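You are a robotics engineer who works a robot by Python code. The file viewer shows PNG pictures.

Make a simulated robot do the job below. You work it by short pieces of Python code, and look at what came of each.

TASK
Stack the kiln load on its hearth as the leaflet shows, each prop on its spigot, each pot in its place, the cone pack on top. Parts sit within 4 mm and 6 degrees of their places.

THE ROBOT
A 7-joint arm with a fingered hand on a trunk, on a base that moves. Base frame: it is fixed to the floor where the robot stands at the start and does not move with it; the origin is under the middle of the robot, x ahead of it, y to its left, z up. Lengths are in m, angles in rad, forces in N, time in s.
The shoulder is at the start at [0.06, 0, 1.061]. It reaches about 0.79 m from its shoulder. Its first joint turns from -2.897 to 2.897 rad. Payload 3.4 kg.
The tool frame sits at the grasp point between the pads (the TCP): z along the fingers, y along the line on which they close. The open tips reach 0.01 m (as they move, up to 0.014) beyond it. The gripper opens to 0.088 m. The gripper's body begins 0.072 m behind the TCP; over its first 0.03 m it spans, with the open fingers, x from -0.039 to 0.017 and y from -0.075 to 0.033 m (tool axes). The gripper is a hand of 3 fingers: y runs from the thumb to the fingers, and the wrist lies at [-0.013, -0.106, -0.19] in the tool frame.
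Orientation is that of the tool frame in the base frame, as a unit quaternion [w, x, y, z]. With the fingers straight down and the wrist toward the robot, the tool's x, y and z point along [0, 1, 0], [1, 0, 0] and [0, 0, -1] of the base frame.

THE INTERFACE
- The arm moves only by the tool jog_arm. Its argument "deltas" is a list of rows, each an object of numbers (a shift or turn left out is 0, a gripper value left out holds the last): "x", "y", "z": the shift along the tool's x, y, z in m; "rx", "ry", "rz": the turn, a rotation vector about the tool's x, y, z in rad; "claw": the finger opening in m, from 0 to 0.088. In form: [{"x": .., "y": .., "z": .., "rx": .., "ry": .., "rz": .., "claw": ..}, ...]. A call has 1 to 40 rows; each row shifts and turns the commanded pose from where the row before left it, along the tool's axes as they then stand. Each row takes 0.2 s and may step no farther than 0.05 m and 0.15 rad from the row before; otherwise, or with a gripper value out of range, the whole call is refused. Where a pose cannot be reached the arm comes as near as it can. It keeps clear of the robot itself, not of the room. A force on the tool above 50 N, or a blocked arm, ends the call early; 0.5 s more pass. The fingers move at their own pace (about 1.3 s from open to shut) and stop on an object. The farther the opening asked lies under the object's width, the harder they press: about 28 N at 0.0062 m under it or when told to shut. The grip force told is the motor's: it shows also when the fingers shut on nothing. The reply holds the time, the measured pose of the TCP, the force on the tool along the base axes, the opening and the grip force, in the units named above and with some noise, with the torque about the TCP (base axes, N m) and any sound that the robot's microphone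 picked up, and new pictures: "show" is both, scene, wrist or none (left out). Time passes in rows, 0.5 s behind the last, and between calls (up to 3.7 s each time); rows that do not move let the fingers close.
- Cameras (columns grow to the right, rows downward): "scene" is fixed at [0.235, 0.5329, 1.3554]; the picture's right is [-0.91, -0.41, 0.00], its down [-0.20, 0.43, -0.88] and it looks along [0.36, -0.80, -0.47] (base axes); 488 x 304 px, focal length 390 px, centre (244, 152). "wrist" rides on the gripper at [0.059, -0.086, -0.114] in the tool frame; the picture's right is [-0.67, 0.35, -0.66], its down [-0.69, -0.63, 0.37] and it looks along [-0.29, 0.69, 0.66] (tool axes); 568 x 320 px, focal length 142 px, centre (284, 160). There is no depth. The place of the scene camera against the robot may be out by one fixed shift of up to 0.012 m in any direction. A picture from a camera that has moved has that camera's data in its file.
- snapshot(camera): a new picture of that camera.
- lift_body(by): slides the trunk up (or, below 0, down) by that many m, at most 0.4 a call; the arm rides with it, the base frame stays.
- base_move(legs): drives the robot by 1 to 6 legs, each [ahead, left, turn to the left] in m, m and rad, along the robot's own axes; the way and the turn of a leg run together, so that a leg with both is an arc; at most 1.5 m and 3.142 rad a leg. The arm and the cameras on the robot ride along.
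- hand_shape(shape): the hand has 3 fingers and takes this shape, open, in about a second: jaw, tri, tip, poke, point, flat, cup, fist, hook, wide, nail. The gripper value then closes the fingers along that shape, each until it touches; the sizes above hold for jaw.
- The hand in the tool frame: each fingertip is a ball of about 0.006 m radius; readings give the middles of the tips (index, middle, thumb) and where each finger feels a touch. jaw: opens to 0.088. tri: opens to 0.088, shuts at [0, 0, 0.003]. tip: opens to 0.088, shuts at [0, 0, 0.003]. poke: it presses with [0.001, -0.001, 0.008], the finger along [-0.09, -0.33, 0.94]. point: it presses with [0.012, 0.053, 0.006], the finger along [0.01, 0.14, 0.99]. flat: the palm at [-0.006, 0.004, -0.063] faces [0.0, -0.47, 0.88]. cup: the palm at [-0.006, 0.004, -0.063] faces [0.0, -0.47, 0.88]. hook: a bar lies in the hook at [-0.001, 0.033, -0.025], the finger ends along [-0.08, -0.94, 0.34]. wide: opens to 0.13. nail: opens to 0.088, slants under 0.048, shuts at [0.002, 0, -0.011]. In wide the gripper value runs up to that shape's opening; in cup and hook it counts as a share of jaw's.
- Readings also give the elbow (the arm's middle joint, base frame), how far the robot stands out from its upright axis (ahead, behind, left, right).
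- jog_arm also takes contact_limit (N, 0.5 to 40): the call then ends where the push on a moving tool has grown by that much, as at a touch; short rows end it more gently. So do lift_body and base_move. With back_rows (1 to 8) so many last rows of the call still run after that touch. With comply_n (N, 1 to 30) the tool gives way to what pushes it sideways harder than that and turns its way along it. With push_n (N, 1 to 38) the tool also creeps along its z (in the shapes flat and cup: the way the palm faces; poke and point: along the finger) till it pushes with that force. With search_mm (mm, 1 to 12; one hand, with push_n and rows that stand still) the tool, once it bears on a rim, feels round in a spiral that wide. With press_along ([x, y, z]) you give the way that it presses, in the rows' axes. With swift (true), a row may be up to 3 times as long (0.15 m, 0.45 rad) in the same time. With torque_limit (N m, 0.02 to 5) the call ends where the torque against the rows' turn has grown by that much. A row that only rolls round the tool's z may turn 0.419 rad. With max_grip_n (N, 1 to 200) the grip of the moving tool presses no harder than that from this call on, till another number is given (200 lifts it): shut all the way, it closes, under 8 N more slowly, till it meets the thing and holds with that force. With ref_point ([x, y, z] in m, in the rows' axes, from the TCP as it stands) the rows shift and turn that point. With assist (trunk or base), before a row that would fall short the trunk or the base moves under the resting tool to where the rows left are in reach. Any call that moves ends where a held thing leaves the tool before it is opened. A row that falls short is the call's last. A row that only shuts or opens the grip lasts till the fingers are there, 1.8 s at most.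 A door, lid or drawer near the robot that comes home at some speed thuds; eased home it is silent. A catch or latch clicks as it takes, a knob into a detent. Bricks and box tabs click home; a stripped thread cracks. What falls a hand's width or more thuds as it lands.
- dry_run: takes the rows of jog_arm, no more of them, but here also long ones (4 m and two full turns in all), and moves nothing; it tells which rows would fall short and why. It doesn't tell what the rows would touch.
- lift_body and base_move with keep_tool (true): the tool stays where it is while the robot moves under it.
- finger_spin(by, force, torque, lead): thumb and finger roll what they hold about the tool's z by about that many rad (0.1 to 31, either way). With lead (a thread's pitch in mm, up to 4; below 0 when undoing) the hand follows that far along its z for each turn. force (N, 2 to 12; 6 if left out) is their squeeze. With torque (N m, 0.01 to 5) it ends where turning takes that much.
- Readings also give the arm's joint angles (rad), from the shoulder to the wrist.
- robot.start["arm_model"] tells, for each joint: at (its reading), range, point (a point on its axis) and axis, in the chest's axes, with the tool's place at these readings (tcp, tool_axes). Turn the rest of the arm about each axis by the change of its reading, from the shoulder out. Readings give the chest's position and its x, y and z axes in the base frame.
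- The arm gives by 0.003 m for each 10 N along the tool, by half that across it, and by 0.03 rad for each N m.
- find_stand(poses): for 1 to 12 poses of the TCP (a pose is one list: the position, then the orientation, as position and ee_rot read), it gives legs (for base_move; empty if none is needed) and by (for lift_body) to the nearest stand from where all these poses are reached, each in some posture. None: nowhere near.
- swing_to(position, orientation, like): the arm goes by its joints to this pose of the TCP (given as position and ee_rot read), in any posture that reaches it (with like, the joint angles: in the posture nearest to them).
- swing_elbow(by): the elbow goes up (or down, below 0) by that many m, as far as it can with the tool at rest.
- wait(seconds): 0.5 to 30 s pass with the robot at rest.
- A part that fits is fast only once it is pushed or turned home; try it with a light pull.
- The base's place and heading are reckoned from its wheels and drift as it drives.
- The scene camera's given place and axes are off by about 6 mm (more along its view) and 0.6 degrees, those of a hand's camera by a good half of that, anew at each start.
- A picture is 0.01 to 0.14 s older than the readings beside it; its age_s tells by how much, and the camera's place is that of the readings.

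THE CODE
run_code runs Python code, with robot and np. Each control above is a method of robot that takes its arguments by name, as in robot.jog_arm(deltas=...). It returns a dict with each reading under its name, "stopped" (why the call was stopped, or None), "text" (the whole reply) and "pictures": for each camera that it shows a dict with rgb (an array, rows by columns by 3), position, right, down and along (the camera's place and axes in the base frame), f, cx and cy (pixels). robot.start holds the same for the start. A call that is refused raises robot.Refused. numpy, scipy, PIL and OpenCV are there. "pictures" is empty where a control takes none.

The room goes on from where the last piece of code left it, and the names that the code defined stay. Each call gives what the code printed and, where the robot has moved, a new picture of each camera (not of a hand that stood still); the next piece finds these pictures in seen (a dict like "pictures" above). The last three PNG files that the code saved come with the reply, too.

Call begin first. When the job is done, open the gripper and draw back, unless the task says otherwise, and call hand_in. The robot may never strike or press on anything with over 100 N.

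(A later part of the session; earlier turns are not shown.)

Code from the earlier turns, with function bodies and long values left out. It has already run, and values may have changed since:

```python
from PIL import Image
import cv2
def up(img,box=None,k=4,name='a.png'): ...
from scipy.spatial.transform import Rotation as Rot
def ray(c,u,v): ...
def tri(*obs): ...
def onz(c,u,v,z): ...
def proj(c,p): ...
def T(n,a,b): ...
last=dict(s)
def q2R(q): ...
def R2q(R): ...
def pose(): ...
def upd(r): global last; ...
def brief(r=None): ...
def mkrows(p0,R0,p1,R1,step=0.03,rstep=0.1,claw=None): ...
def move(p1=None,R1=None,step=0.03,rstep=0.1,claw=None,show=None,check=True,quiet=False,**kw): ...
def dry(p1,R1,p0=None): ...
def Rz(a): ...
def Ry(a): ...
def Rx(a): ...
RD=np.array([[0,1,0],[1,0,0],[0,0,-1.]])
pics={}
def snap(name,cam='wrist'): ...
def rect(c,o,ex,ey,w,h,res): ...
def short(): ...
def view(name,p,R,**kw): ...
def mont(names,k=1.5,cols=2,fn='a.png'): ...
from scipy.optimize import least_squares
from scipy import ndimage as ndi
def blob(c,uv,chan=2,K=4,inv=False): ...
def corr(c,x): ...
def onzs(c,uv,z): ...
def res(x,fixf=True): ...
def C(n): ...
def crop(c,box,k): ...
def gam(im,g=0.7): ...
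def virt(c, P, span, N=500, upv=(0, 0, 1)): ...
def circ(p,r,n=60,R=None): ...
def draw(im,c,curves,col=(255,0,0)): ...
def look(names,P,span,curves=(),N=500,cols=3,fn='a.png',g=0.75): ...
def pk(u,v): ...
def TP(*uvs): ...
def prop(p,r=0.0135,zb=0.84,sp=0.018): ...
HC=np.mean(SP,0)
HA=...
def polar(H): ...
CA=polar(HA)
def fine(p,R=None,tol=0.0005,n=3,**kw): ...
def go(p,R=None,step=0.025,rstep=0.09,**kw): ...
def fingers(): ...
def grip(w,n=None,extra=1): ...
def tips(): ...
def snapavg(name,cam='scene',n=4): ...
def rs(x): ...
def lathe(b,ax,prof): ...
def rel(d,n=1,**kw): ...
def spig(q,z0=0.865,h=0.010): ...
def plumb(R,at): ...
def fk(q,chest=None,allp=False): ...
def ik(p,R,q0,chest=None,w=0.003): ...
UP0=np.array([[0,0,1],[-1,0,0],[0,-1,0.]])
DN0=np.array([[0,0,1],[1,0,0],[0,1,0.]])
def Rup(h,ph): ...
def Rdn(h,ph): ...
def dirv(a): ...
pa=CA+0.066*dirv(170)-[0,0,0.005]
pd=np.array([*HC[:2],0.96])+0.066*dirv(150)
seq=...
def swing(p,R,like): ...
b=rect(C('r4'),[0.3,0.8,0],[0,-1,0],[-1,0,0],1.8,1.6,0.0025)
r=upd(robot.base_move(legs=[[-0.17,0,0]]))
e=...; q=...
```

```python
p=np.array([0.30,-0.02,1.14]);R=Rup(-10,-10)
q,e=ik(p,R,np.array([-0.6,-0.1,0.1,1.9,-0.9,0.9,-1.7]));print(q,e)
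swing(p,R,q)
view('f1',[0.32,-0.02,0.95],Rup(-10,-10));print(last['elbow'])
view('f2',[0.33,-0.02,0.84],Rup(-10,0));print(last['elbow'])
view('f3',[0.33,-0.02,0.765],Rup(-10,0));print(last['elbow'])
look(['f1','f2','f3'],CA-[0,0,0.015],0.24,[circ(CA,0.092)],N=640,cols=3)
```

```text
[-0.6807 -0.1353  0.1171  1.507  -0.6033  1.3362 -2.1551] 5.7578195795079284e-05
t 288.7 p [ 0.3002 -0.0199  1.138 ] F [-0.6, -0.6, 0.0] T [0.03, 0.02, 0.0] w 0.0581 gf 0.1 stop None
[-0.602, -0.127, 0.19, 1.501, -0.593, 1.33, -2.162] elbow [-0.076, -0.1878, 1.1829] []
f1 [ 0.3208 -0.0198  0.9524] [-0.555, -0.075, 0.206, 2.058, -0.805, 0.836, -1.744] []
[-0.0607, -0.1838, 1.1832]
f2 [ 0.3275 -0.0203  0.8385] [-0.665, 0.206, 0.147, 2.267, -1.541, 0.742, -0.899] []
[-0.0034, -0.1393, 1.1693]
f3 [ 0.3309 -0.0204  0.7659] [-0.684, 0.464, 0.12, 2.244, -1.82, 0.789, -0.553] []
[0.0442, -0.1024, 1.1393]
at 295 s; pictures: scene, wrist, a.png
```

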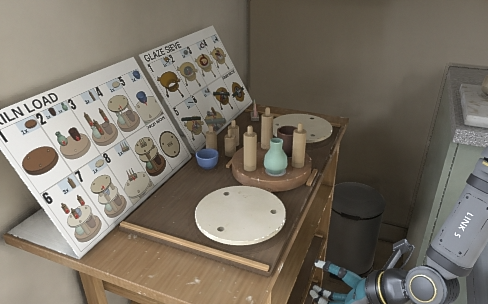

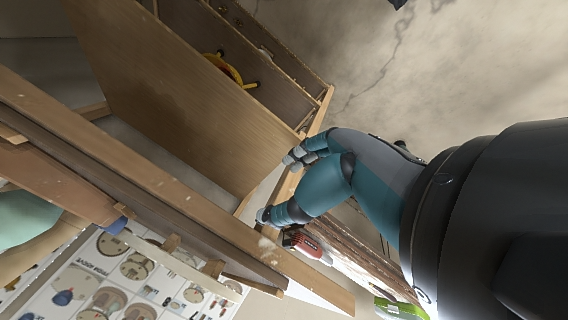

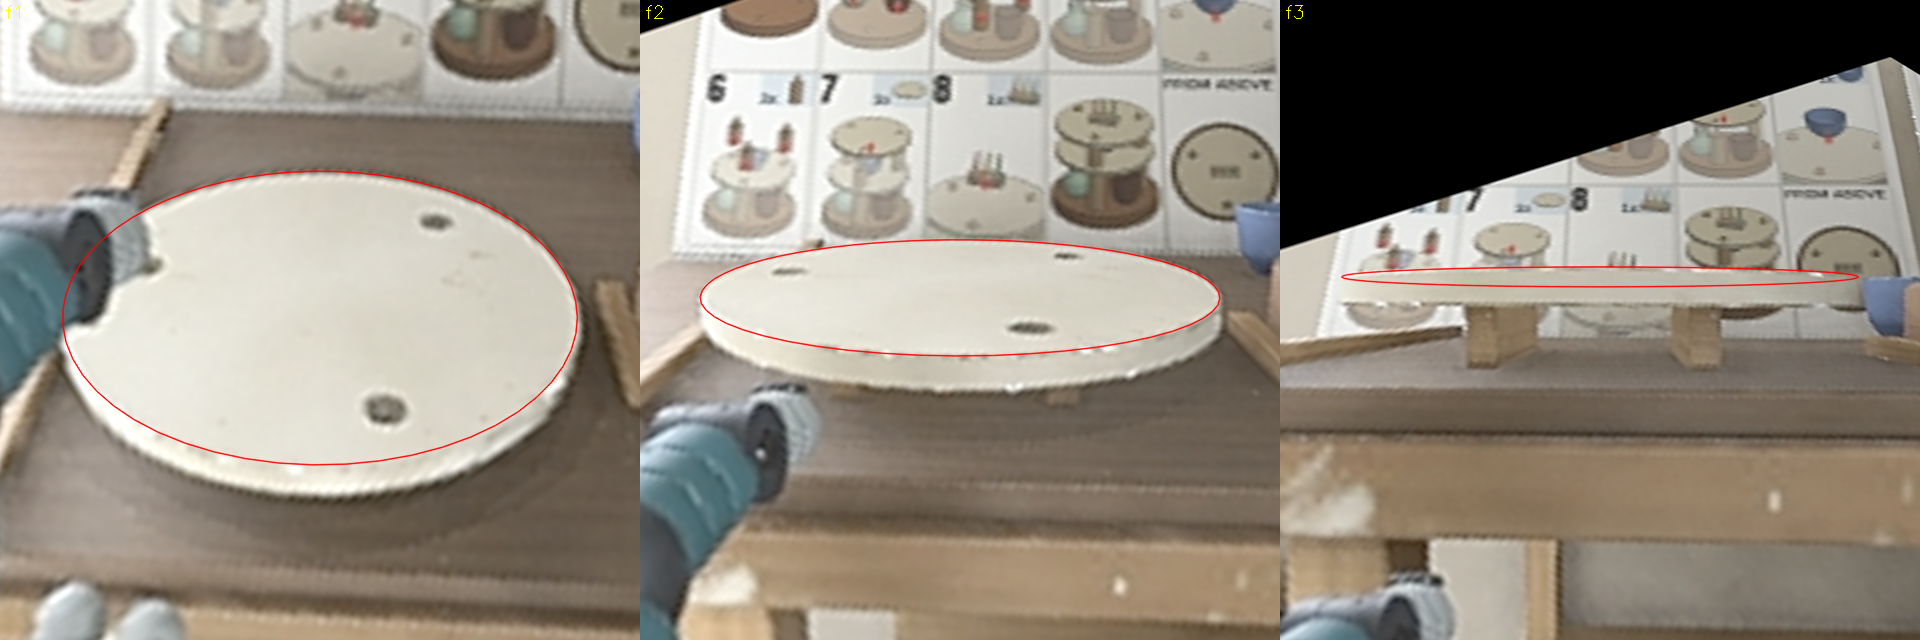

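```python
print('rail L foot',onz(*pk(1482,368),0.833),'R',onz(*pk(1705,368),0.833))
TP((1705,368),(1065,404));TP((1482,368),(848,397))
print('back',onz(*pk(1535,351),0.833),onz(*pk(1673,350),0.833))
for nm,a,b in [('tray top edge',(1600,392),(960,487)),('tray bottom',(1600,436),(960,525)),('table bottom',(1600,538),(960,612))]:
    o1,d1=ray(*pk(*a));o2,d2=ray(*pk(*b));A=np.array([[d1[0],-d2[0]],[d1[2],-d2[2]]]);tt=np.linalg.solve(A,(o2-o1)[[0,2]]);print(nm,o1+d1*tt[0])
TP((1774,500),(1120,585))
print('holes',[onz(*pk(*a),0.8625) for a in [(434,221),(385,409)]],HA)
look(['f3'],CA-[0.05,0,0.015],0.14,[circ(CA,0.092),circ(CA-[0,0,0.012],0.092)],N=900,cols=1)
```

```text
rail L foot [ 0.4571 -0.0052  0.833 ] R [ 0.4613 -0.075   0.833 ]
[ 0.4596 -0.0755  0.8331] [0.0006, 0.0006]
[ 0.4626 -0.0046  0.8326] [0.0006, 0.0006]
back [ 0.5566 -0.0077  0.833 ] [ 0.5686 -0.0685  0.833 ]
tray top edge [ 0.4025 -0.0455  0.8315]
tray bottom [ 0.4021 -0.0455  0.8209]
table bottom [ 0.3994 -0.0457  0.7971]
[ 0.3999 -0.0871  0.8066] [0.0005, 0.0005]
holes [array([ 0.5589, -0.0817,  0.8625]), array([ 0.4417, -0.0644,  0.8625])] [array([0.5184, 0.0279, 0.8623]), array([ 0.5607, -0.0818,  0.8622]), array([ 0.4443, -0.0637,  0.8626])]
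at 295 s; pictures: a.png
```

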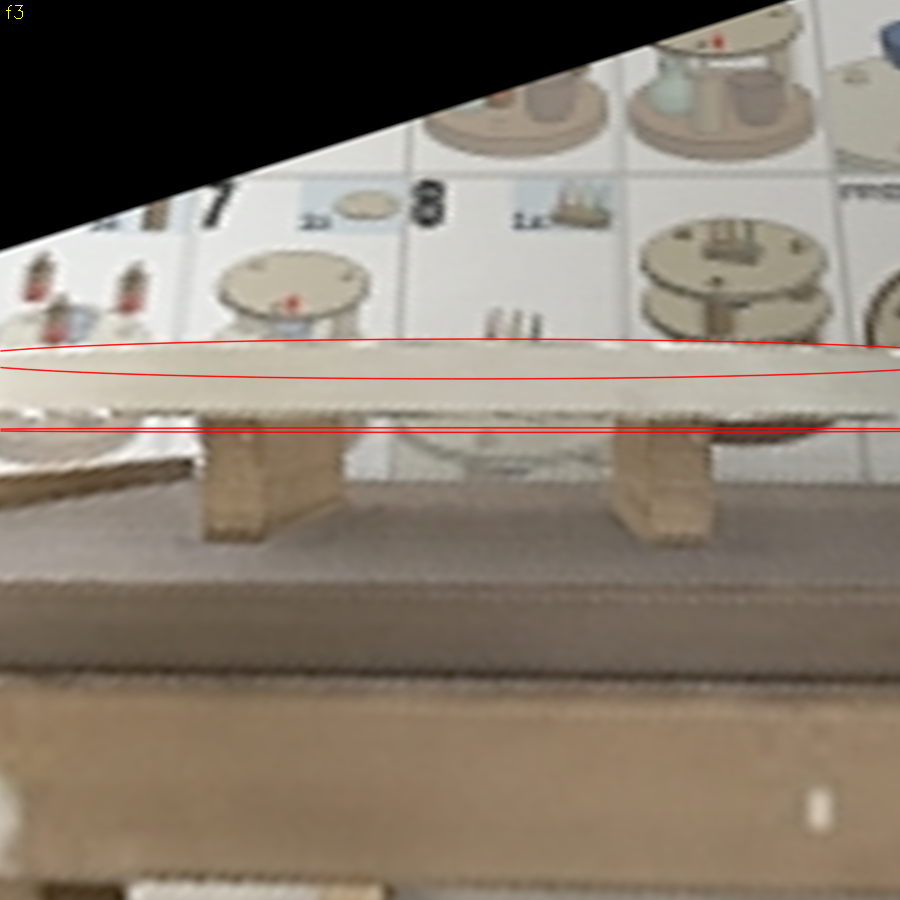

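```python
move([0.30,-0.02,0.80],Rup(-10,0));move([0.30,-0.02,1.0],Rup(-10,0))
R=Rup(0,0)@Rz(0)
move([0.40,0.03,1.10],Rup(0,0));print(short(),last['joint angles'])
def side(n,span=0.16,N=800):
    c=pics[n];p,R=c['tp'],c['tR']
    im=rect(C(n),p-R[:,2]*0.125-R[:,1]*0.08,R[:,2],R[:,1],span,span,span/N)
    im=np.ascontiguousarray(gam(im))
    for k in range(0,17):
        col=(255,0,0) if k==8 else (255,255,0)
        for j in range(0,16):
            cv2.circle(im,(int((0.005+0.01*j)/span*N),int(0.01*k/span*N)),2 if (k==8 or j==12) else 1,(255,0,0) if (k==8 or j==12) else (255,255,0),-1)
    return im
ims=[]
for w in (0.008,0.025):
    grip(w,None,3);snapavg('Sh');ims.append(side('Sh'))
Image.fromarray(np.hstack(ims)).save('a.png')
```

```text
t 295.9 p [ 0.3003 -0.0204  0.8002] F [-0.5, 0.4, 0.3] T [0.01, -0.01, 0.0] w 0.0583 gf 0.0 stop None
t 298.0 p [ 0.3011 -0.0176  1.0006] F [0.1, -0.7, 0.6] T [-0.01, 0.01, -0.01] w 0.0583 gf 0.1 stop None
t 299.6 p [0.3986 0.03   1.0973] F [-0.1, -0.3, -0.2] T [0.0, -0.01, -0.01] w 0.0583 gf 0.0 stop None
  off target by [-0.0014  0.     -0.0027] 0.012
[] [-0.637, 0.087, 0.087, 1.506, -0.744, 0.918, -2.147]
t 301.5 p [0.3986 0.0302 1.0974] F [0.1, 0.1, 0.1] T [0.01, 0.04, 0.01] w 0.007 gf 0.0 stop None
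['fingertips: [[0.0051, 0.0096, 0.0032], [-0.0093, 0.0092, 0.0038], [0.0003, -0.0113, 0.0027]]']
t 303.1 p [0.3986 0.0301 1.0974] F [0.5, -0.8, -0.4] T [-0.01, 0.01, -0.03] w 0.0228 gf 0.0 stop None
['fingertips: [[0.0048, 0.0183, 0.0044], [-0.0101, 0.0188, 0.004], [-0.0002, -0.019, 0.003]]']
at 303 s; pictures: scene, wrist, a.png
```

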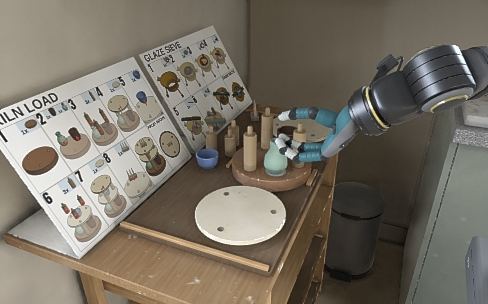

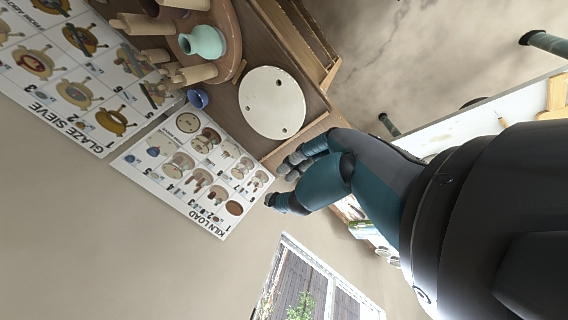

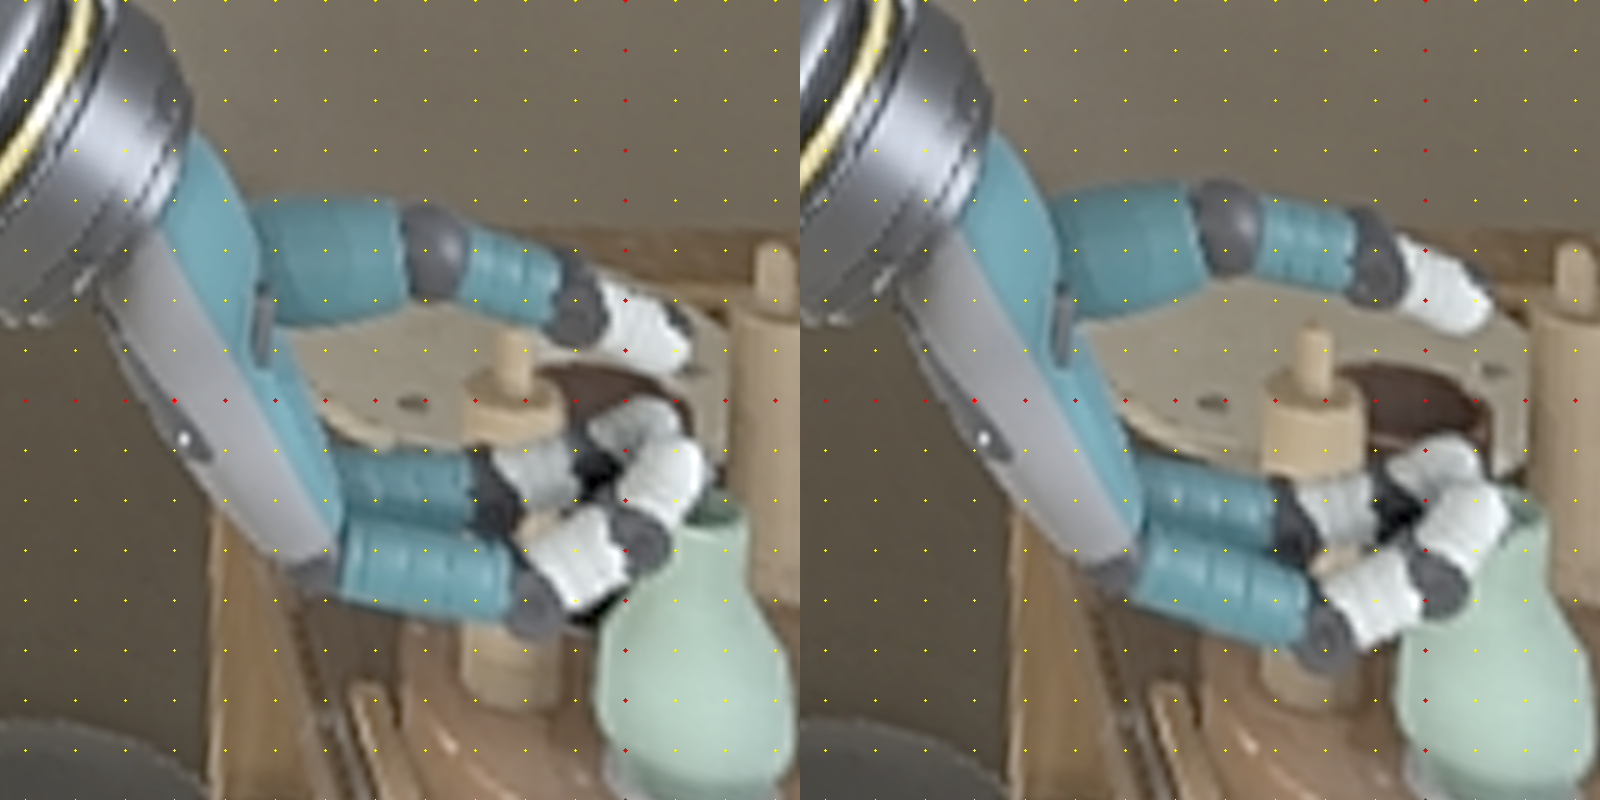

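```python
grip(0.028,None,2)
Rs=Rup(-6,-42)
CA2=CA+[-0.0022,-0.0003,-0.0005]
def lowtip():
    t=np.array(last['fingertips']);return (t[0]+t[1])/2
LT=np.array([-0.002,0.020,0.004])
def tcp_for(tip,R,lt): return np.array(tip)-R@lt
tip0=np.array([*(CA2+0.125*dirv(174))[:2],0.8445])
go(tcp_for(tip0+[-0.01,0,0.09],Rs,LT),Rs);print(last['joint angles']);snap('g0')
go(tcp_for(tip0,Rs,LT),Rs,step=0.015);print(last['joint angles'],fingers())
snap('g1');snapavg('Sg1')
def shelf(c,a0,R=np.eye(3),th=0.010):
    return [circ(c,0.092,R=R),circ(c-R[:,2]*th,0.092,R=R)]+[circ(c+R@(0.068*dirv(a0+120*k)),0.0068,R=R) for k in range(3)]
look(['g0','g1','Sg1'],CA2-[0.03,0,0],0.26,shelf(CA2,81.1),N=640,cols=3)
```

```text
t 304.1 p [0.3986 0.0301 1.0974] F [-0.2, -0.2, -0.1] T [0.03, 0.0, 0.02] w 0.0258 gf 0.0 stop None
['fingertips: [[0.005, 0.0197, 0.0041], [-0.0098, 0.02, 0.004], [0.0003, -0.0205, 0.0024]]']
t 309.1 p [ 0.3811 -0.0302  0.9507] F [0.7, -0.6, -0.2] T [0.01, 0.03, -0.02] w 0.0258 gf 0.1 stop None
[-0.407, 0.314, 0.066, 1.37, -0.129, 1.302, -2.545]
t 312.7 p [ 0.3922 -0.0322  0.8617] F [0.8, 0.0, -0.5] T [-0.02, 0.04, 0.0] w 0.0258 gf 0.0 stop None
[-0.386, 0.393, 0.072, 1.548, -0.14, 1.042, -2.534] [array([ 0.3815, -0.0361,  0.8444]), array([ 0.3828, -0.0213,  0.8442]), array([ 0.4077, -0.0341,  0.8752])]
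at 313 s; pictures: scene, wrist, a.png
```

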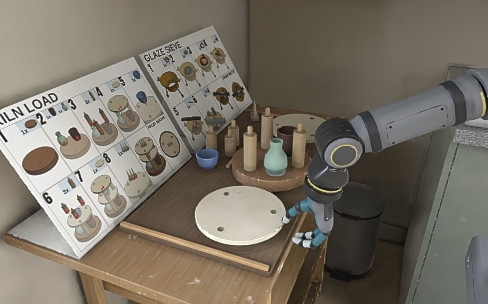

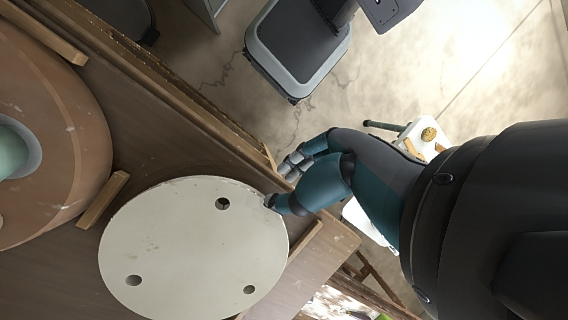

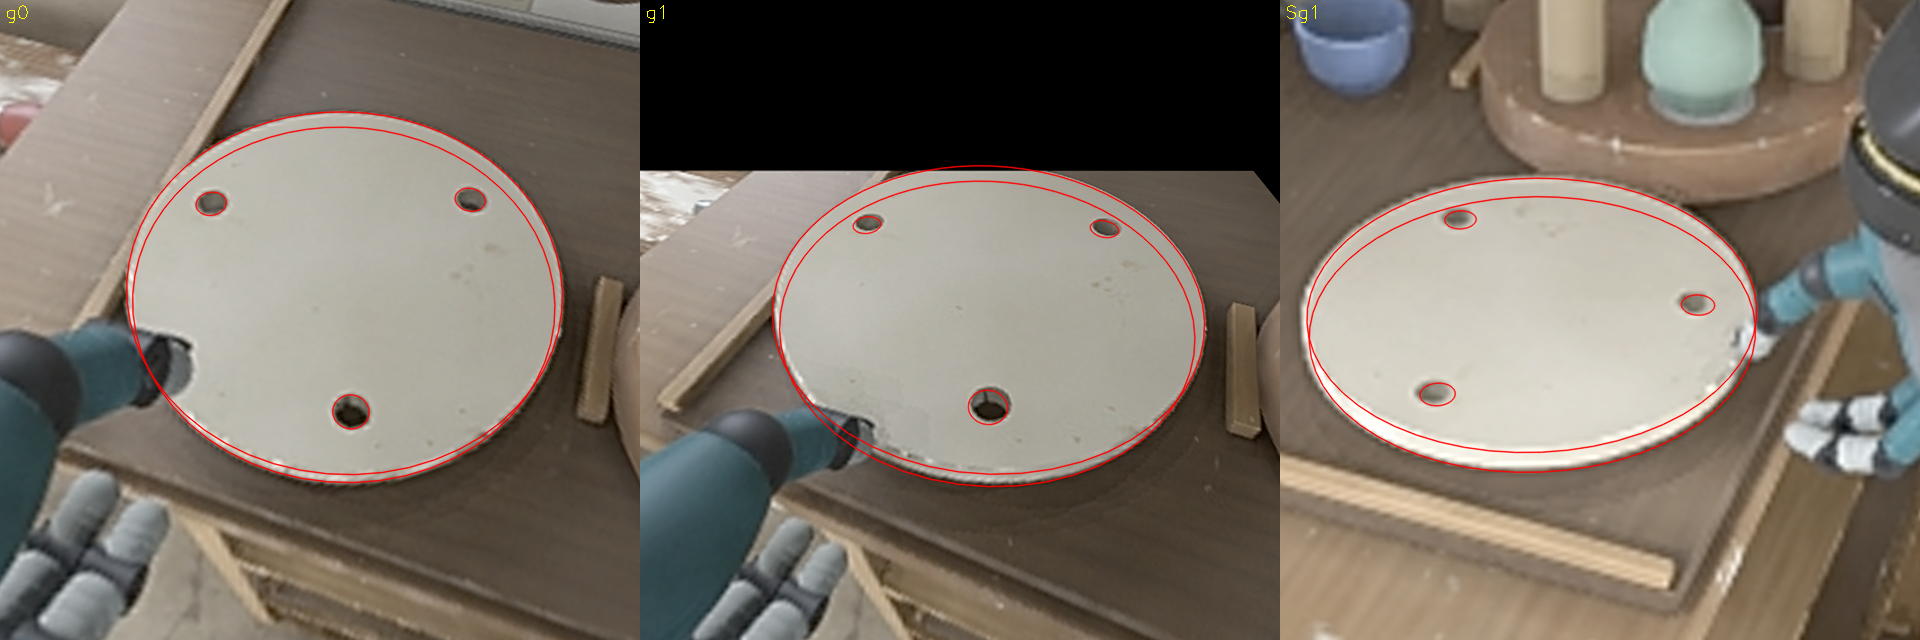

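```python
def tips():
    t=[l for l in last['text'].split('\n') if l.startswith(('fingertips','touch','mean force','sound','heard'))];print(t)
rel(0.028*dirv(-6),7,contact_limit=2.5);tips();print(fingers())
if not last['stopped']: rel(0.017*dirv(-6),6,contact_limit=2.5);tips();print(fingers())
snap('g2');snapavg('Sg2')
look(['g2','Sg2'],CA2-[0.07,0,0],0.16,shelf(CA2,81.1),N=700,cols=2)
```

```text
t 314.6 p [ 0.4195 -0.0343  0.8616] F [-0.8, -0.1, -0.6] T [0.02, -0.03, 0.03] w 0.0258 gf 0.1 stop None
['fingertips: [[0.005, 0.0197, 0.0041], [-0.0098, 0.02, 0.004], [0.0003, -0.0205, 0.0024]]']
[array([ 0.4088, -0.0382,  0.8443]), array([ 0.4101, -0.0234,  0.8441]), array([ 0.435 , -0.0362,  0.8751])]
t 316.3 p [ 0.4358 -0.0364  0.8615] F [-1.4, 0.1, -0.4] T [-0.02, -0.01, 0.02] w 0.0262 gf 0.0 stop None
['fingertips: [[0.005, 0.0197, 0.0041], [-0.0098, 0.02, 0.004], [0.0003, -0.0205, 0.0024]]', 'touch: [[0.0051, 0.0214, -0.0089], -, -]']
[array([ 0.4251, -0.0403,  0.8442]), array([ 0.4264, -0.0255,  0.844 ]), array([ 0.4513, -0.0383,  0.875 ])]
at 316 s; pictures: scene, wrist, a.png
```

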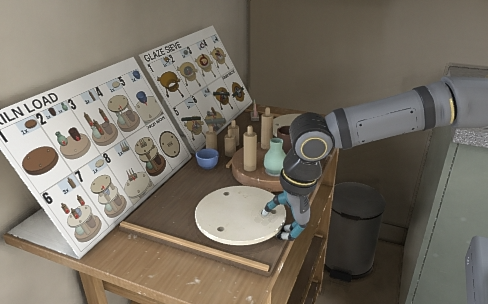

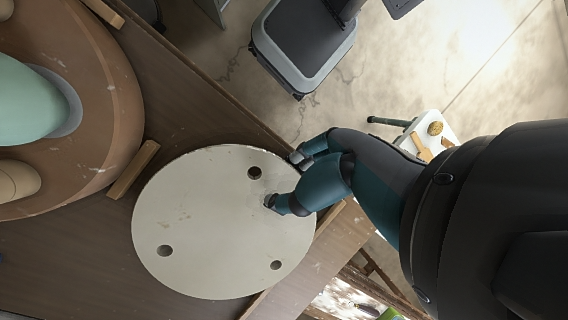

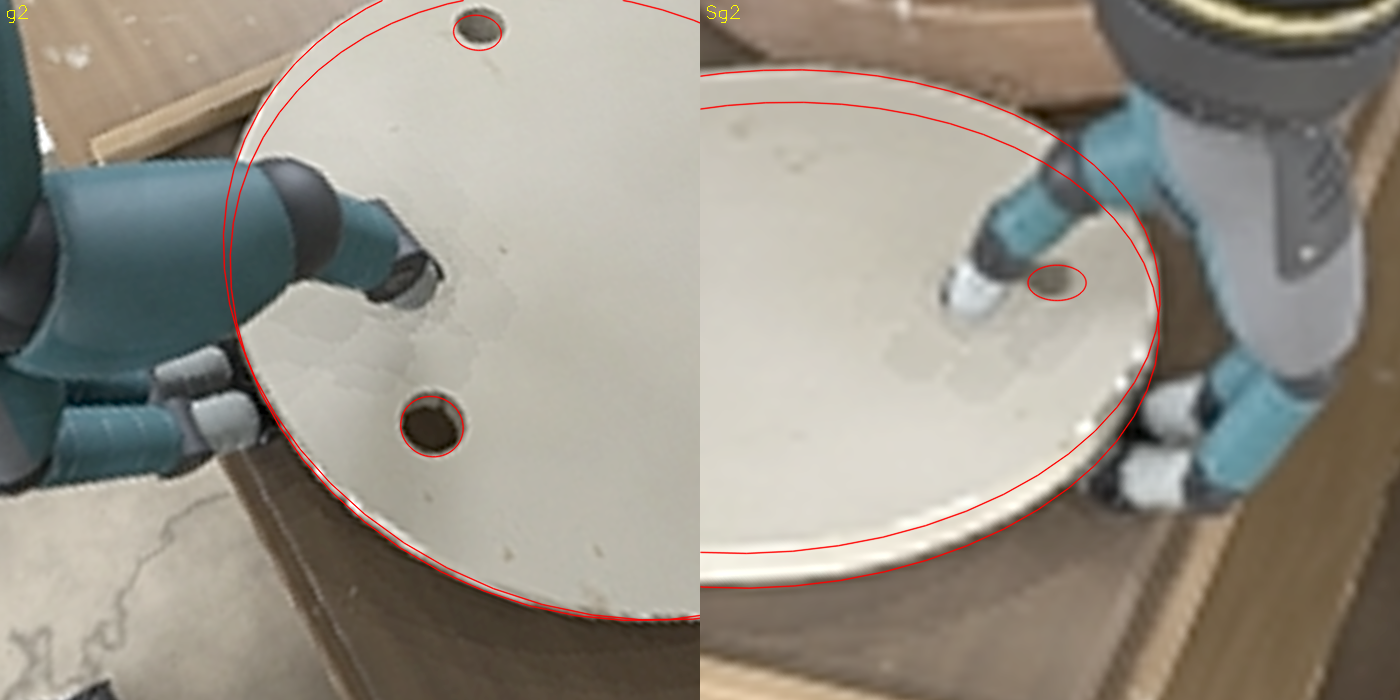

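```python
def W(sec=1.5):
    r=upd(robot.wait(seconds=sec));print('meanF',r.get('mean force'),'T',r['wrist_torque'],'p',r['position'],'w',r['gripper_width'],'gf',r['grasp_force']);return np.array(r['mean force'])
W()
rel([0,0,0.003],2);tips();W()
rel([0,0,0.003],2);tips();W()
snap('g3');snapavg('Sg3')
look(['g3','Sg3'],CA2-[0.0,0,0],0.24,shelf(CA2,81.1),N=700,cols=2)
```

```text
meanF [-0.1, 0.15, -0.25] T [-0.01, -0.02, -0.01] p [0.4361, -0.0365, 0.8613] w 0.0265 gf 0.0
t 318.7 p [ 0.4358 -0.0354  0.8628] F [-0.2, 0.3, -2.4] T [0.03, -0.04, -0.04] w 0.0269 gf 0.1 stop None
['fingertips: [[0.0051, 0.0203, 0.0043], [-0.0098, 0.02, 0.004], [0.0003, -0.0205, 0.0024]]', 'touch: [[0.0062, 0.0219, -0.0076], -, -]']
meanF [-0.46, 0.06, -2.1] T [-0.04, -0.05, 0.04] p [0.4361, -0.0357, 0.8626] w 0.0276 gf 0.2
t 321.0 p [ 0.4361 -0.0341  0.8651] F [0.3, -0.1, -1.7] T [0.02, -0.06, 0.01] w 0.0275 gf 0.0 stop None
['fingertips: [[0.0041, 0.0196, 0.0031], [-0.0098, 0.02, 0.004], [0.0003, -0.0205, 0.0024]]', 'touch: [[0.0058, 0.0227, -0.008], -, -]']
meanF [-0.61, -0.08, -1.97] T [0.01, -0.04, -0.01] p [0.436, -0.0342, 0.8655] w 0.0268 gf 0.1
at 323 s; pictures: scene, wrist, a.png
```

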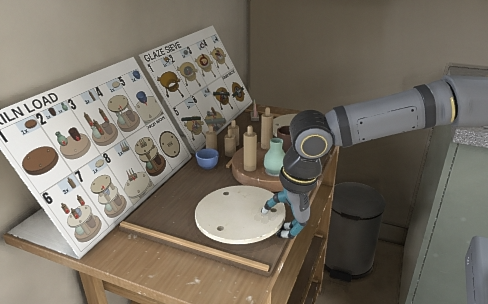

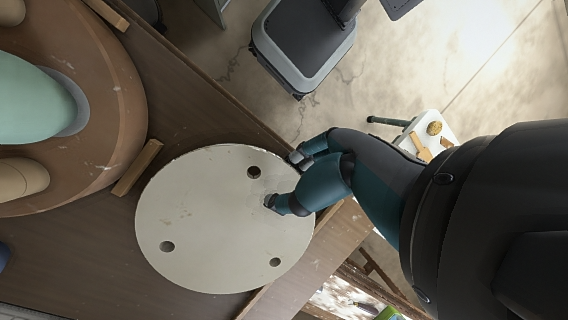

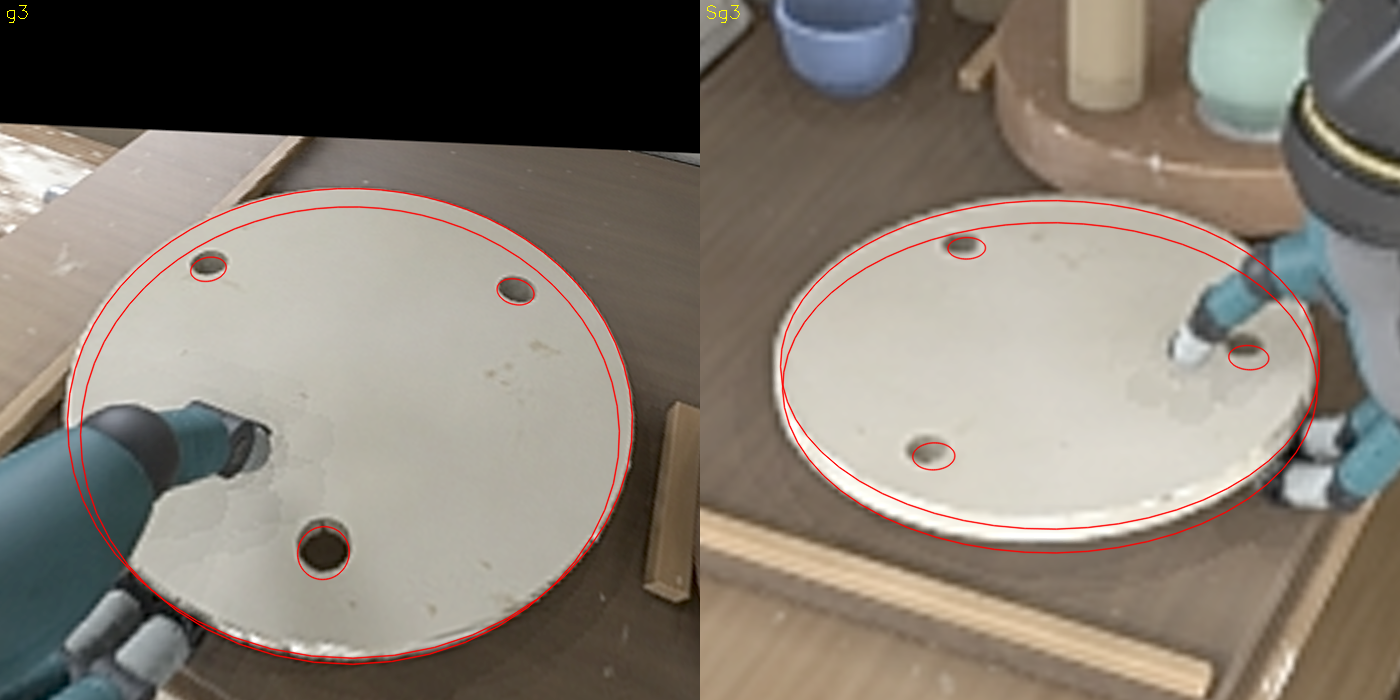

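```python
rel([0,-0.001,-0.005],2);tips()
grip(0.0,7,3);W();print(fingers())
snap('g4')
rel([-0.012,0,0],4,contact_limit=12);tips();W(1)
snap('g5');snapavg('Sg5')
look(['g5','Sg5'],CA2-[0.0,0,0],0.24,shelf(CA2-[0.012,0,0],81.1),N=700,cols=2)
```

```text
t 323.4 p [ 0.4365 -0.0354  0.862 ] F [-0.6, 0.3, -0.9] T [0.0, -0.04, -0.02] w 0.0271 gf 0.1 stop None
['fingertips: [[0.0049, 0.0191, 0.0021], [-0.0098, 0.02, 0.004], [0.0003, -0.0205, 0.0024]]', 'touch: [[0.0061, 0.0211, -0.0096], -, -]']
t 325.2 p [ 0.4364 -0.0355  0.8618] F [-1.4, 0.2, 0.4] T [-0.01, -0.06, 0.02] w 0.0157 gf 7.2 stop None
['fingertips: [[0.0049, 0.0181, 0.0033], [-0.0086, 0.0157, 0.0044], [0.0003, -0.0076, 0.0023]]', 'touch: [[0.006, 0.0205, -0.0095], [-0.0088, 0.012, 0.0007], [-0.0002, -0.0063, 0.0046]]']
meanF [-0.78, 0.53, -0.07] T [0.0, -0.12, -0.03] p [0.4364, -0.0355, 0.8619] w 0.0157 gf 7.8
[array([ 0.4262, -0.0393,  0.8463]), array([ 0.43  , -0.0262,  0.8473]), array([ 0.4431, -0.0365,  0.866 ])]
t 328.1 p [ 0.424  -0.0369  0.8615] F [1.4, 0.0, 0.2] T [0.0, -0.13, 0.0] w 0.0159 gf 7.0 stop None
['fingertips: [[0.005, 0.0174, 0.003], [-0.0087, 0.0154, 0.0036], [0.0005, -0.0086, 0.0018]]', 'touch: [[0.0063, 0.0201, -0.0084], [-0.0095, 0.0118, -0.0004], [-0.0005, -0.0055, 0.005]]']
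meanF [1.68, 0.1, 0.1] T [-0.04, -0.16, -0.01] p [0.424, -0.037, 0.8615] w 0.0159 gf 7.2
at 329 s; pictures: scene, wrist, a.png
```

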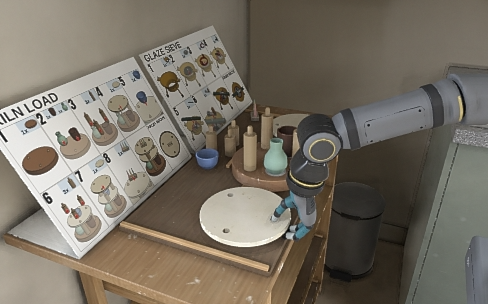

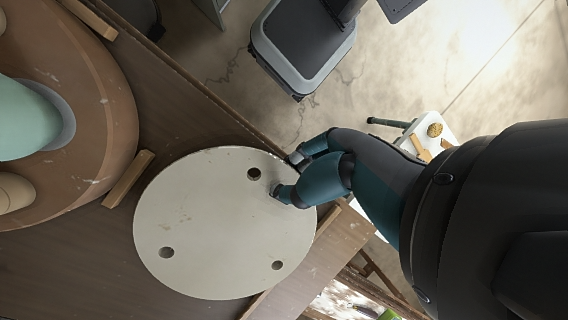

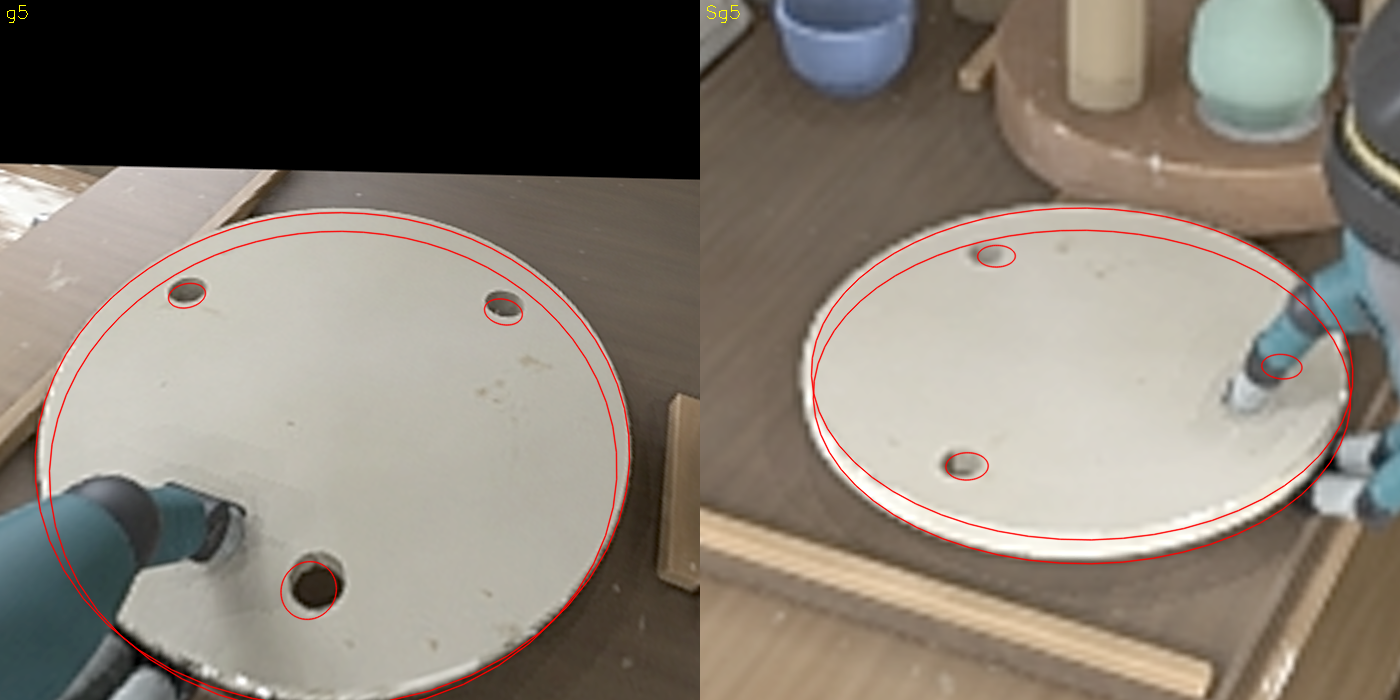

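```python
def samp(im,uv): return ndi.map_coordinates(im,[uv[...,1]-0.5,uv[...,0]-0.5],order=1,mode='constant',cval=np.nan)
def shelfR(x): return Rot.from_rotvec([x[4],x[5],0]).as_matrix()@Rz(x[3])
def fitshelf(names,x0,free=(0,1,2,3,4,5),rng=(4,3,2,1.5),holes=True,RS=0.092,RH=0.0068,verbose=True,mask=None):
    # x: top centre xyz, angle of a hole (deg), tilt rotvec x,y
    x=np.array(x0,float);free=list(free)
    loc=[];nor=[];kind=[]
    for a in np.arange(0,360,3.): loc.append(RS*dirv(a));nor.append(dirv(a));kind.append(0)
    if holes:
        for k in range(3):
            for a in np.arange(0,360,18.): loc.append(0.068*dirv(120*k)+RH*dirv(a));nor.append(-dirv(a));kind.append(1)
    loc=np.array(loc);nor=np.array(nor);kind=np.array(kind)
    for rg in rng:
        M=[]
        for n in names:
            c=C(n);rgb=np.asarray(c['rgb']).astype(float);g=rgb.mean(2);R=shelfR(x)
            L=loc.copy();P=x[:3]+L@R.T;N=nor@R.T
            v=np.array(c['position'])-P;front=(N*v).sum(1)>0;above=(v@R[:,2])>0
            L[(kind==0)&(front==above),2]=-0.010
            P=x[:3]+L@R.T;Tn=np.cross(R[:,2],N)
            uv=proj(c,P);t2=proj(c,P+Tn*1e-4)-uv;n2=np.c_[t2[:,1],-t2[:,0]];n2/=np.linalg.norm(n2,axis=1)[:,None]
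            sg=np.sign(((proj(c,P+N*1e-4)-uv)*n2).sum(1));n2*=sg[:,None]
            ss=np.arange(-rg,rg+.01,0.1)
            Q=uv[:,None]+ss[None,:,None]*n2[:,None]
            gr=samp(g,Q-0.6*n2[:,None])-samp(g,Q+0.6*n2[:,None]);ok=~np.isnan(gr).any(1);gr=np.nan_to_num(gr)
            j=gr.argmax(1);e=uv+ss[j][:,None]*n2
            ins=np.stack([samp(rgb[...,k],e-2*n2) for k in range(3)],1)
            ok&=(gr.max(1)>12)&(j>0)&(j<len(ss)-1)&(ins[:,0]>0.92*ins[:,1])&(ins[:,2]>0.72*ins[:,0])&(ins[:,2]<0.99*ins[:,1])&(ins[:,0]>70)
            if mask is not None: ok&=mask(L,kind)
            M.append((c,L[ok],e[ok],n2[ok],kind[ok]))
        def rf(z):
            y=x.copy();y[free]=z;R=shelfR(y)
            return np.concatenate([((proj(c,y[:3]+L@R.T)-e)*n2).sum(1) for c,L,e,n2,k in M])
        f=least_squares(rf,x[free],loss='cauchy',f_scale=0.4,x_scale=np.array([.001,.001,.001,1,.01,.01])[free]);x[free]=f.x
    if verbose: print('fit c',x[:3],'ang %.1f'%x[3],'tilt x,y deg',np.degrees(x[4:]).round(1),'n',[(int((m[4]==0).sum()),int((m[4]==1).sum())) for m in M],'med',np.median(abs(f.fun)).round(2))
    return x
def shc(x): return shelf(x[:3],0,shelfR(x))
x=fitshelf(['g0'],[*CA2,81.1,0,0]);x=fitshelf(['g1'],x);x=fitshelf(['g5'],x-[0.011,0,0,0,0,0])
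rel([-0.023,0,0],8,contact_limit=12);tips();W(1)
snap('g6');snapavg('Sg6');x=fitshelf(['g6'],x-[0.023,0,0,0,0,0])
look(['g6','Sg6'],x[:3],0.24,shc(x),N=700,cols=2)
```

```text
fit c [ 0.5059 -0.0399  0.8618] ang 80.9 tilt x,y deg [0.3 0.4] n [(114, 60)] med 0.19
fit c [ 0.5074 -0.04    0.8618] ang 81.0 tilt x,y deg [0.3 0. ] n [(96, 60)] med 0.21
fit c [ 0.4959 -0.0394  0.8627] ang 82.1 tilt x,y deg [0.3 0. ] n [(111, 60)] med 0.2
t 331.4 p [ 0.4034 -0.0363  0.8606] F [2.2, -0.5, -0.1] T [0.03, -0.15, -0.01] w 0.0163 gf 7.4 stop None
['fingertips: [[0.005, 0.0174, 0.003], [-0.0087, 0.0154, 0.0036], [0.0005, -0.0086, 0.0018]]', 'touch: [[0.0058, 0.0196, -0.0084], [-0.0085, 0.0126, -0.0001], [0.0014, -0.0048, 0.0049]]']
meanF [1.8, -0.09, 0.07] T [-0.04, -0.12, -0.03] p [0.4034, -0.0361, 0.8608] w 0.016 gf 7.0
fit c [ 0.4747 -0.0396  0.8609] ang 82.1 tilt x,y deg [ 0.3 -0.1] n [(111, 59)] med 0.21
at 332 s; pictures: scene, wrist, a.png
```

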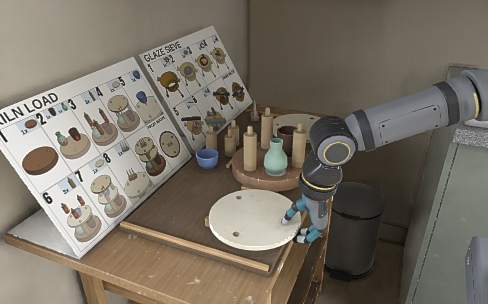

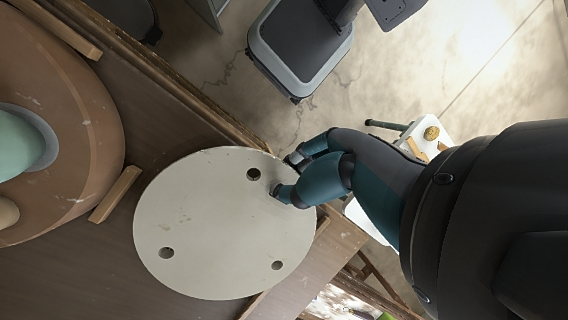

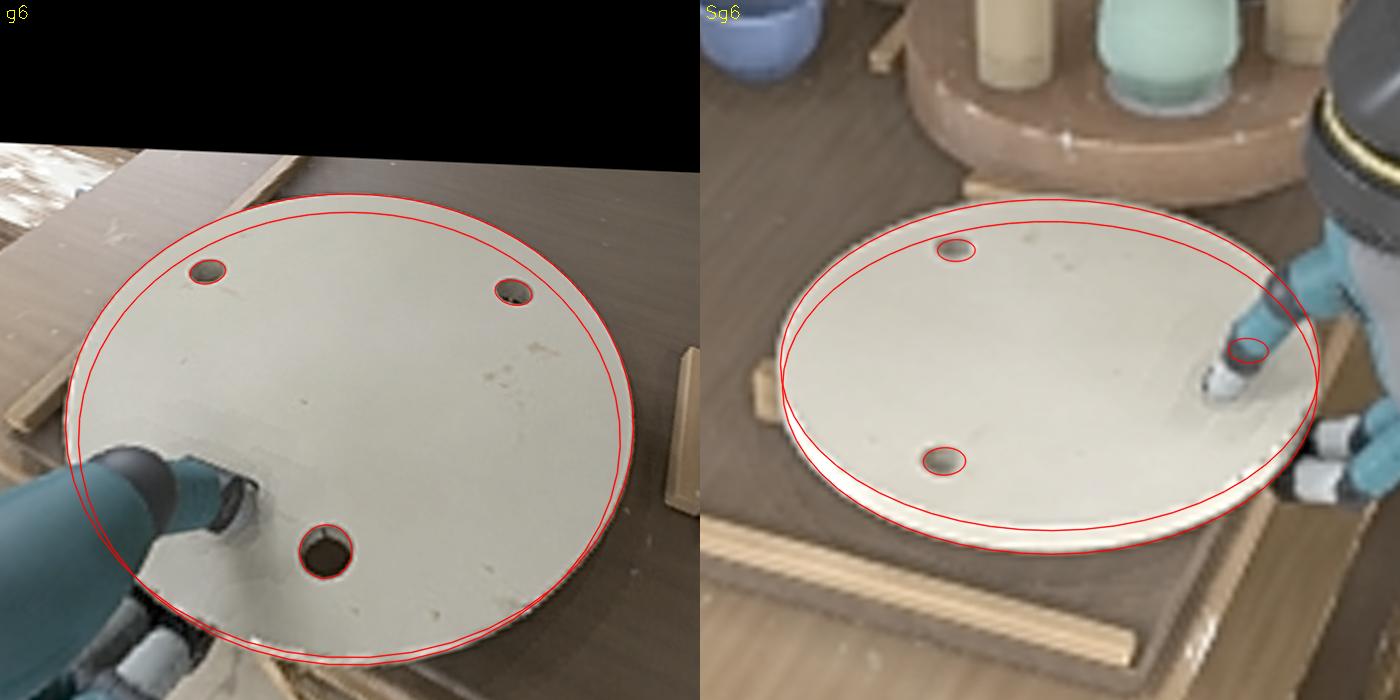

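```python
rel([-0.004,0,0],2,contact_limit=12)
grip(0.028,None,3);tips()
rel([-0.003,0,-0.002],1);rel([-0.04,0.002,0],5)
snap('g7');x=fitshelf(['g7'],x-[0.004,0,0,0,0,0])
grip(0.017,None,2);lt=lowtip()
al=174.5
Rs=Rup(al-180,-12)
tip0=np.array([*(x[:3]+0.112*dirv(al))[:2],0.8435])
go(tcp_for(tip0,Rs,lt),Rs,step=0.01,rstep=0.06);print(last['joint angles'],fingers())
snap('g8');snapavg('Sg8');x=fitshelf(['g8'],x)
look(['g8','Sg8'],x[:3]-[0.04,0,0],0.24,shc(x),N=700,cols=2)
```

```text
t 333.4 p [ 0.3974 -0.0378  0.8604] F [0.8, -0.4, -0.2] T [-0.05, -0.11, -0.01] w 0.0161 gf 6.9 stop None
t 335.1 p [ 0.397  -0.0371  0.8619] F [0.0, 0.8, -0.5] T [0.0, 0.01, -0.01] w 0.029 gf 0.0 stop None
['fingertips: [[0.0048, 0.0208, 0.0031], [-0.0095, 0.0196, 0.0028], [-0.0006, -0.0204, 0.0025]]']
['mean force: [0.45, 0.04, -0.27]', 'fingertips: [[0.0048, 0.0208, 0.0031], [-0.0095, 0.0196, 0.0028], [-0.0006, -0.0204, 0.0025]]']
t 335.9 p [ 0.3952 -0.0372  0.86  ] F [0.1, -0.1, 0.0] T [-0.01, 0.04, 0.0] w 0.0287 gf 0.1 stop None
t 337.5 p [ 0.3533 -0.0338  0.8609] F [-0.3, 0.4, -0.2] T [0.03, -0.01, 0.01] w 0.0287 gf 0.1 stop None
fit c [ 0.4698 -0.0391  0.8629] ang 82.4 tilt x,y deg [0.3 0.1] n [(90, 60)] med 0.21
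t 338.6 p [ 0.3535 -0.034   0.8605] F [-0.5, -0.2, -1.0] T [0.02, -0.04, 0.0] w 0.0169 gf 0.0 stop None
['fingertips: [[0.004, 0.0154, 0.0036], [-0.0096, 0.0138, 0.0037], [0.0005, -0.0151, 0.0027]]']
t 342.5 p [ 0.3575 -0.0309  0.8588] F [-0.1, 0.5, -0.3] T [0.02, 0.02, 0.0] w 0.0169 gf 0.0 stop None
[-0.682, 0.129, -0.052, 2.14, -1.016, 0.525, -1.606] [array([ 0.3574, -0.0349,  0.843 ]), array([ 0.3592, -0.0214,  0.8445]), array([ 0.3632, -0.0319,  0.873 ])]
fit c [ 0.4709 -0.0403  0.8612] ang 82.6 tilt x,y deg [0.2 0.1] n [(107, 60)] med 0.19
at 342 s; pictures: scene, wrist, a.png
```

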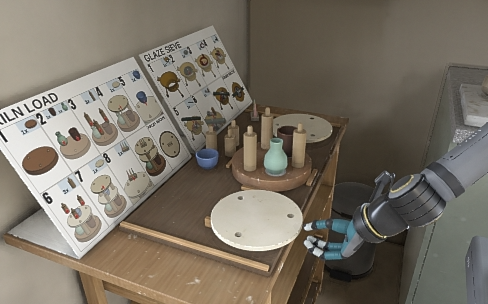

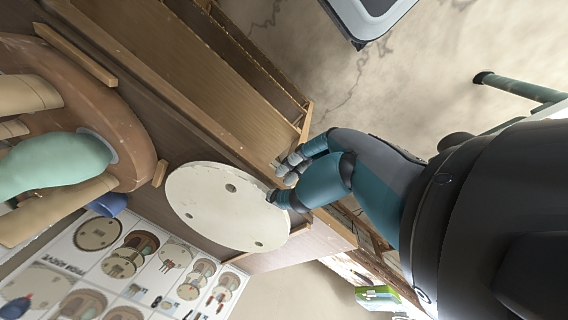

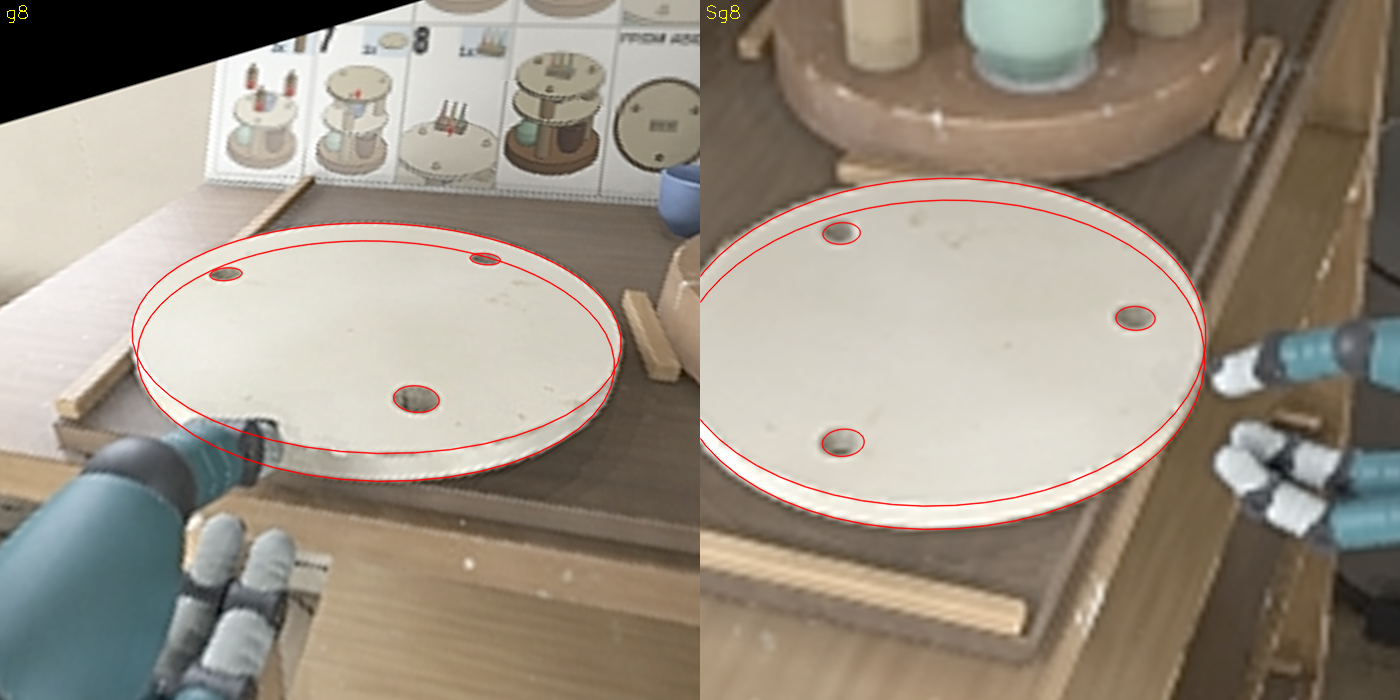

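```python
rel(0.032*dirv(al-180),8,contact_limit=2.5);tips();print(fingers())
if not last['stopped']: rel(0.0135*dirv(al-180),5,contact_limit=2.5);tips();print(fingers())
snap('g9');snapavg('Sg9');x=fitshelf(['g9'],x)
print('r tips',[np.linalg.norm((f-x[:3])[:2]).round(4) for f in fingers()])
look(['g9','Sg9'],x[:3]-[0.06,0,0],0.18,shc(x),N=700,cols=2)
```

```text
t 344.6 p [ 0.3883 -0.0339  0.8565] F [0.8, 0.1, -0.9] T [0.01, 0.01, -0.02] w 0.0169 gf 0.0 stop None
['fingertips: [[0.004, 0.0154, 0.0036], [-0.0096, 0.0138, 0.0037], [0.0005, -0.0151, 0.0027]]']
[array([ 0.3882, -0.038 ,  0.8407]), array([ 0.3899, -0.0245,  0.8422]), array([ 0.394 , -0.0349,  0.8707])]
t 346.0 p [ 0.4021 -0.035   0.8583] F [-0.3, 0.3, -0.1] T [0.0, 0.02, 0.0] w 0.0169 gf 0.0 stop None
['fingertips: [[0.004, 0.0154, 0.0036], [-0.0096, 0.0138, 0.0037], [0.0005, -0.0151, 0.0027]]']
[array([ 0.402 , -0.039 ,  0.8425]), array([ 0.4037, -0.0255,  0.844 ]), array([ 0.4078, -0.036 ,  0.8725])]
fit c [ 0.4701 -0.0394  0.8614] ang 82.4 tilt x,y deg [ 0.2 -0. ] n [(100, 60)] med 0.2
r tips [np.float64(0.0681), np.float64(0.0678), np.float64(0.0624)]
at 346 s; pictures: scene, wrist, a.png
```

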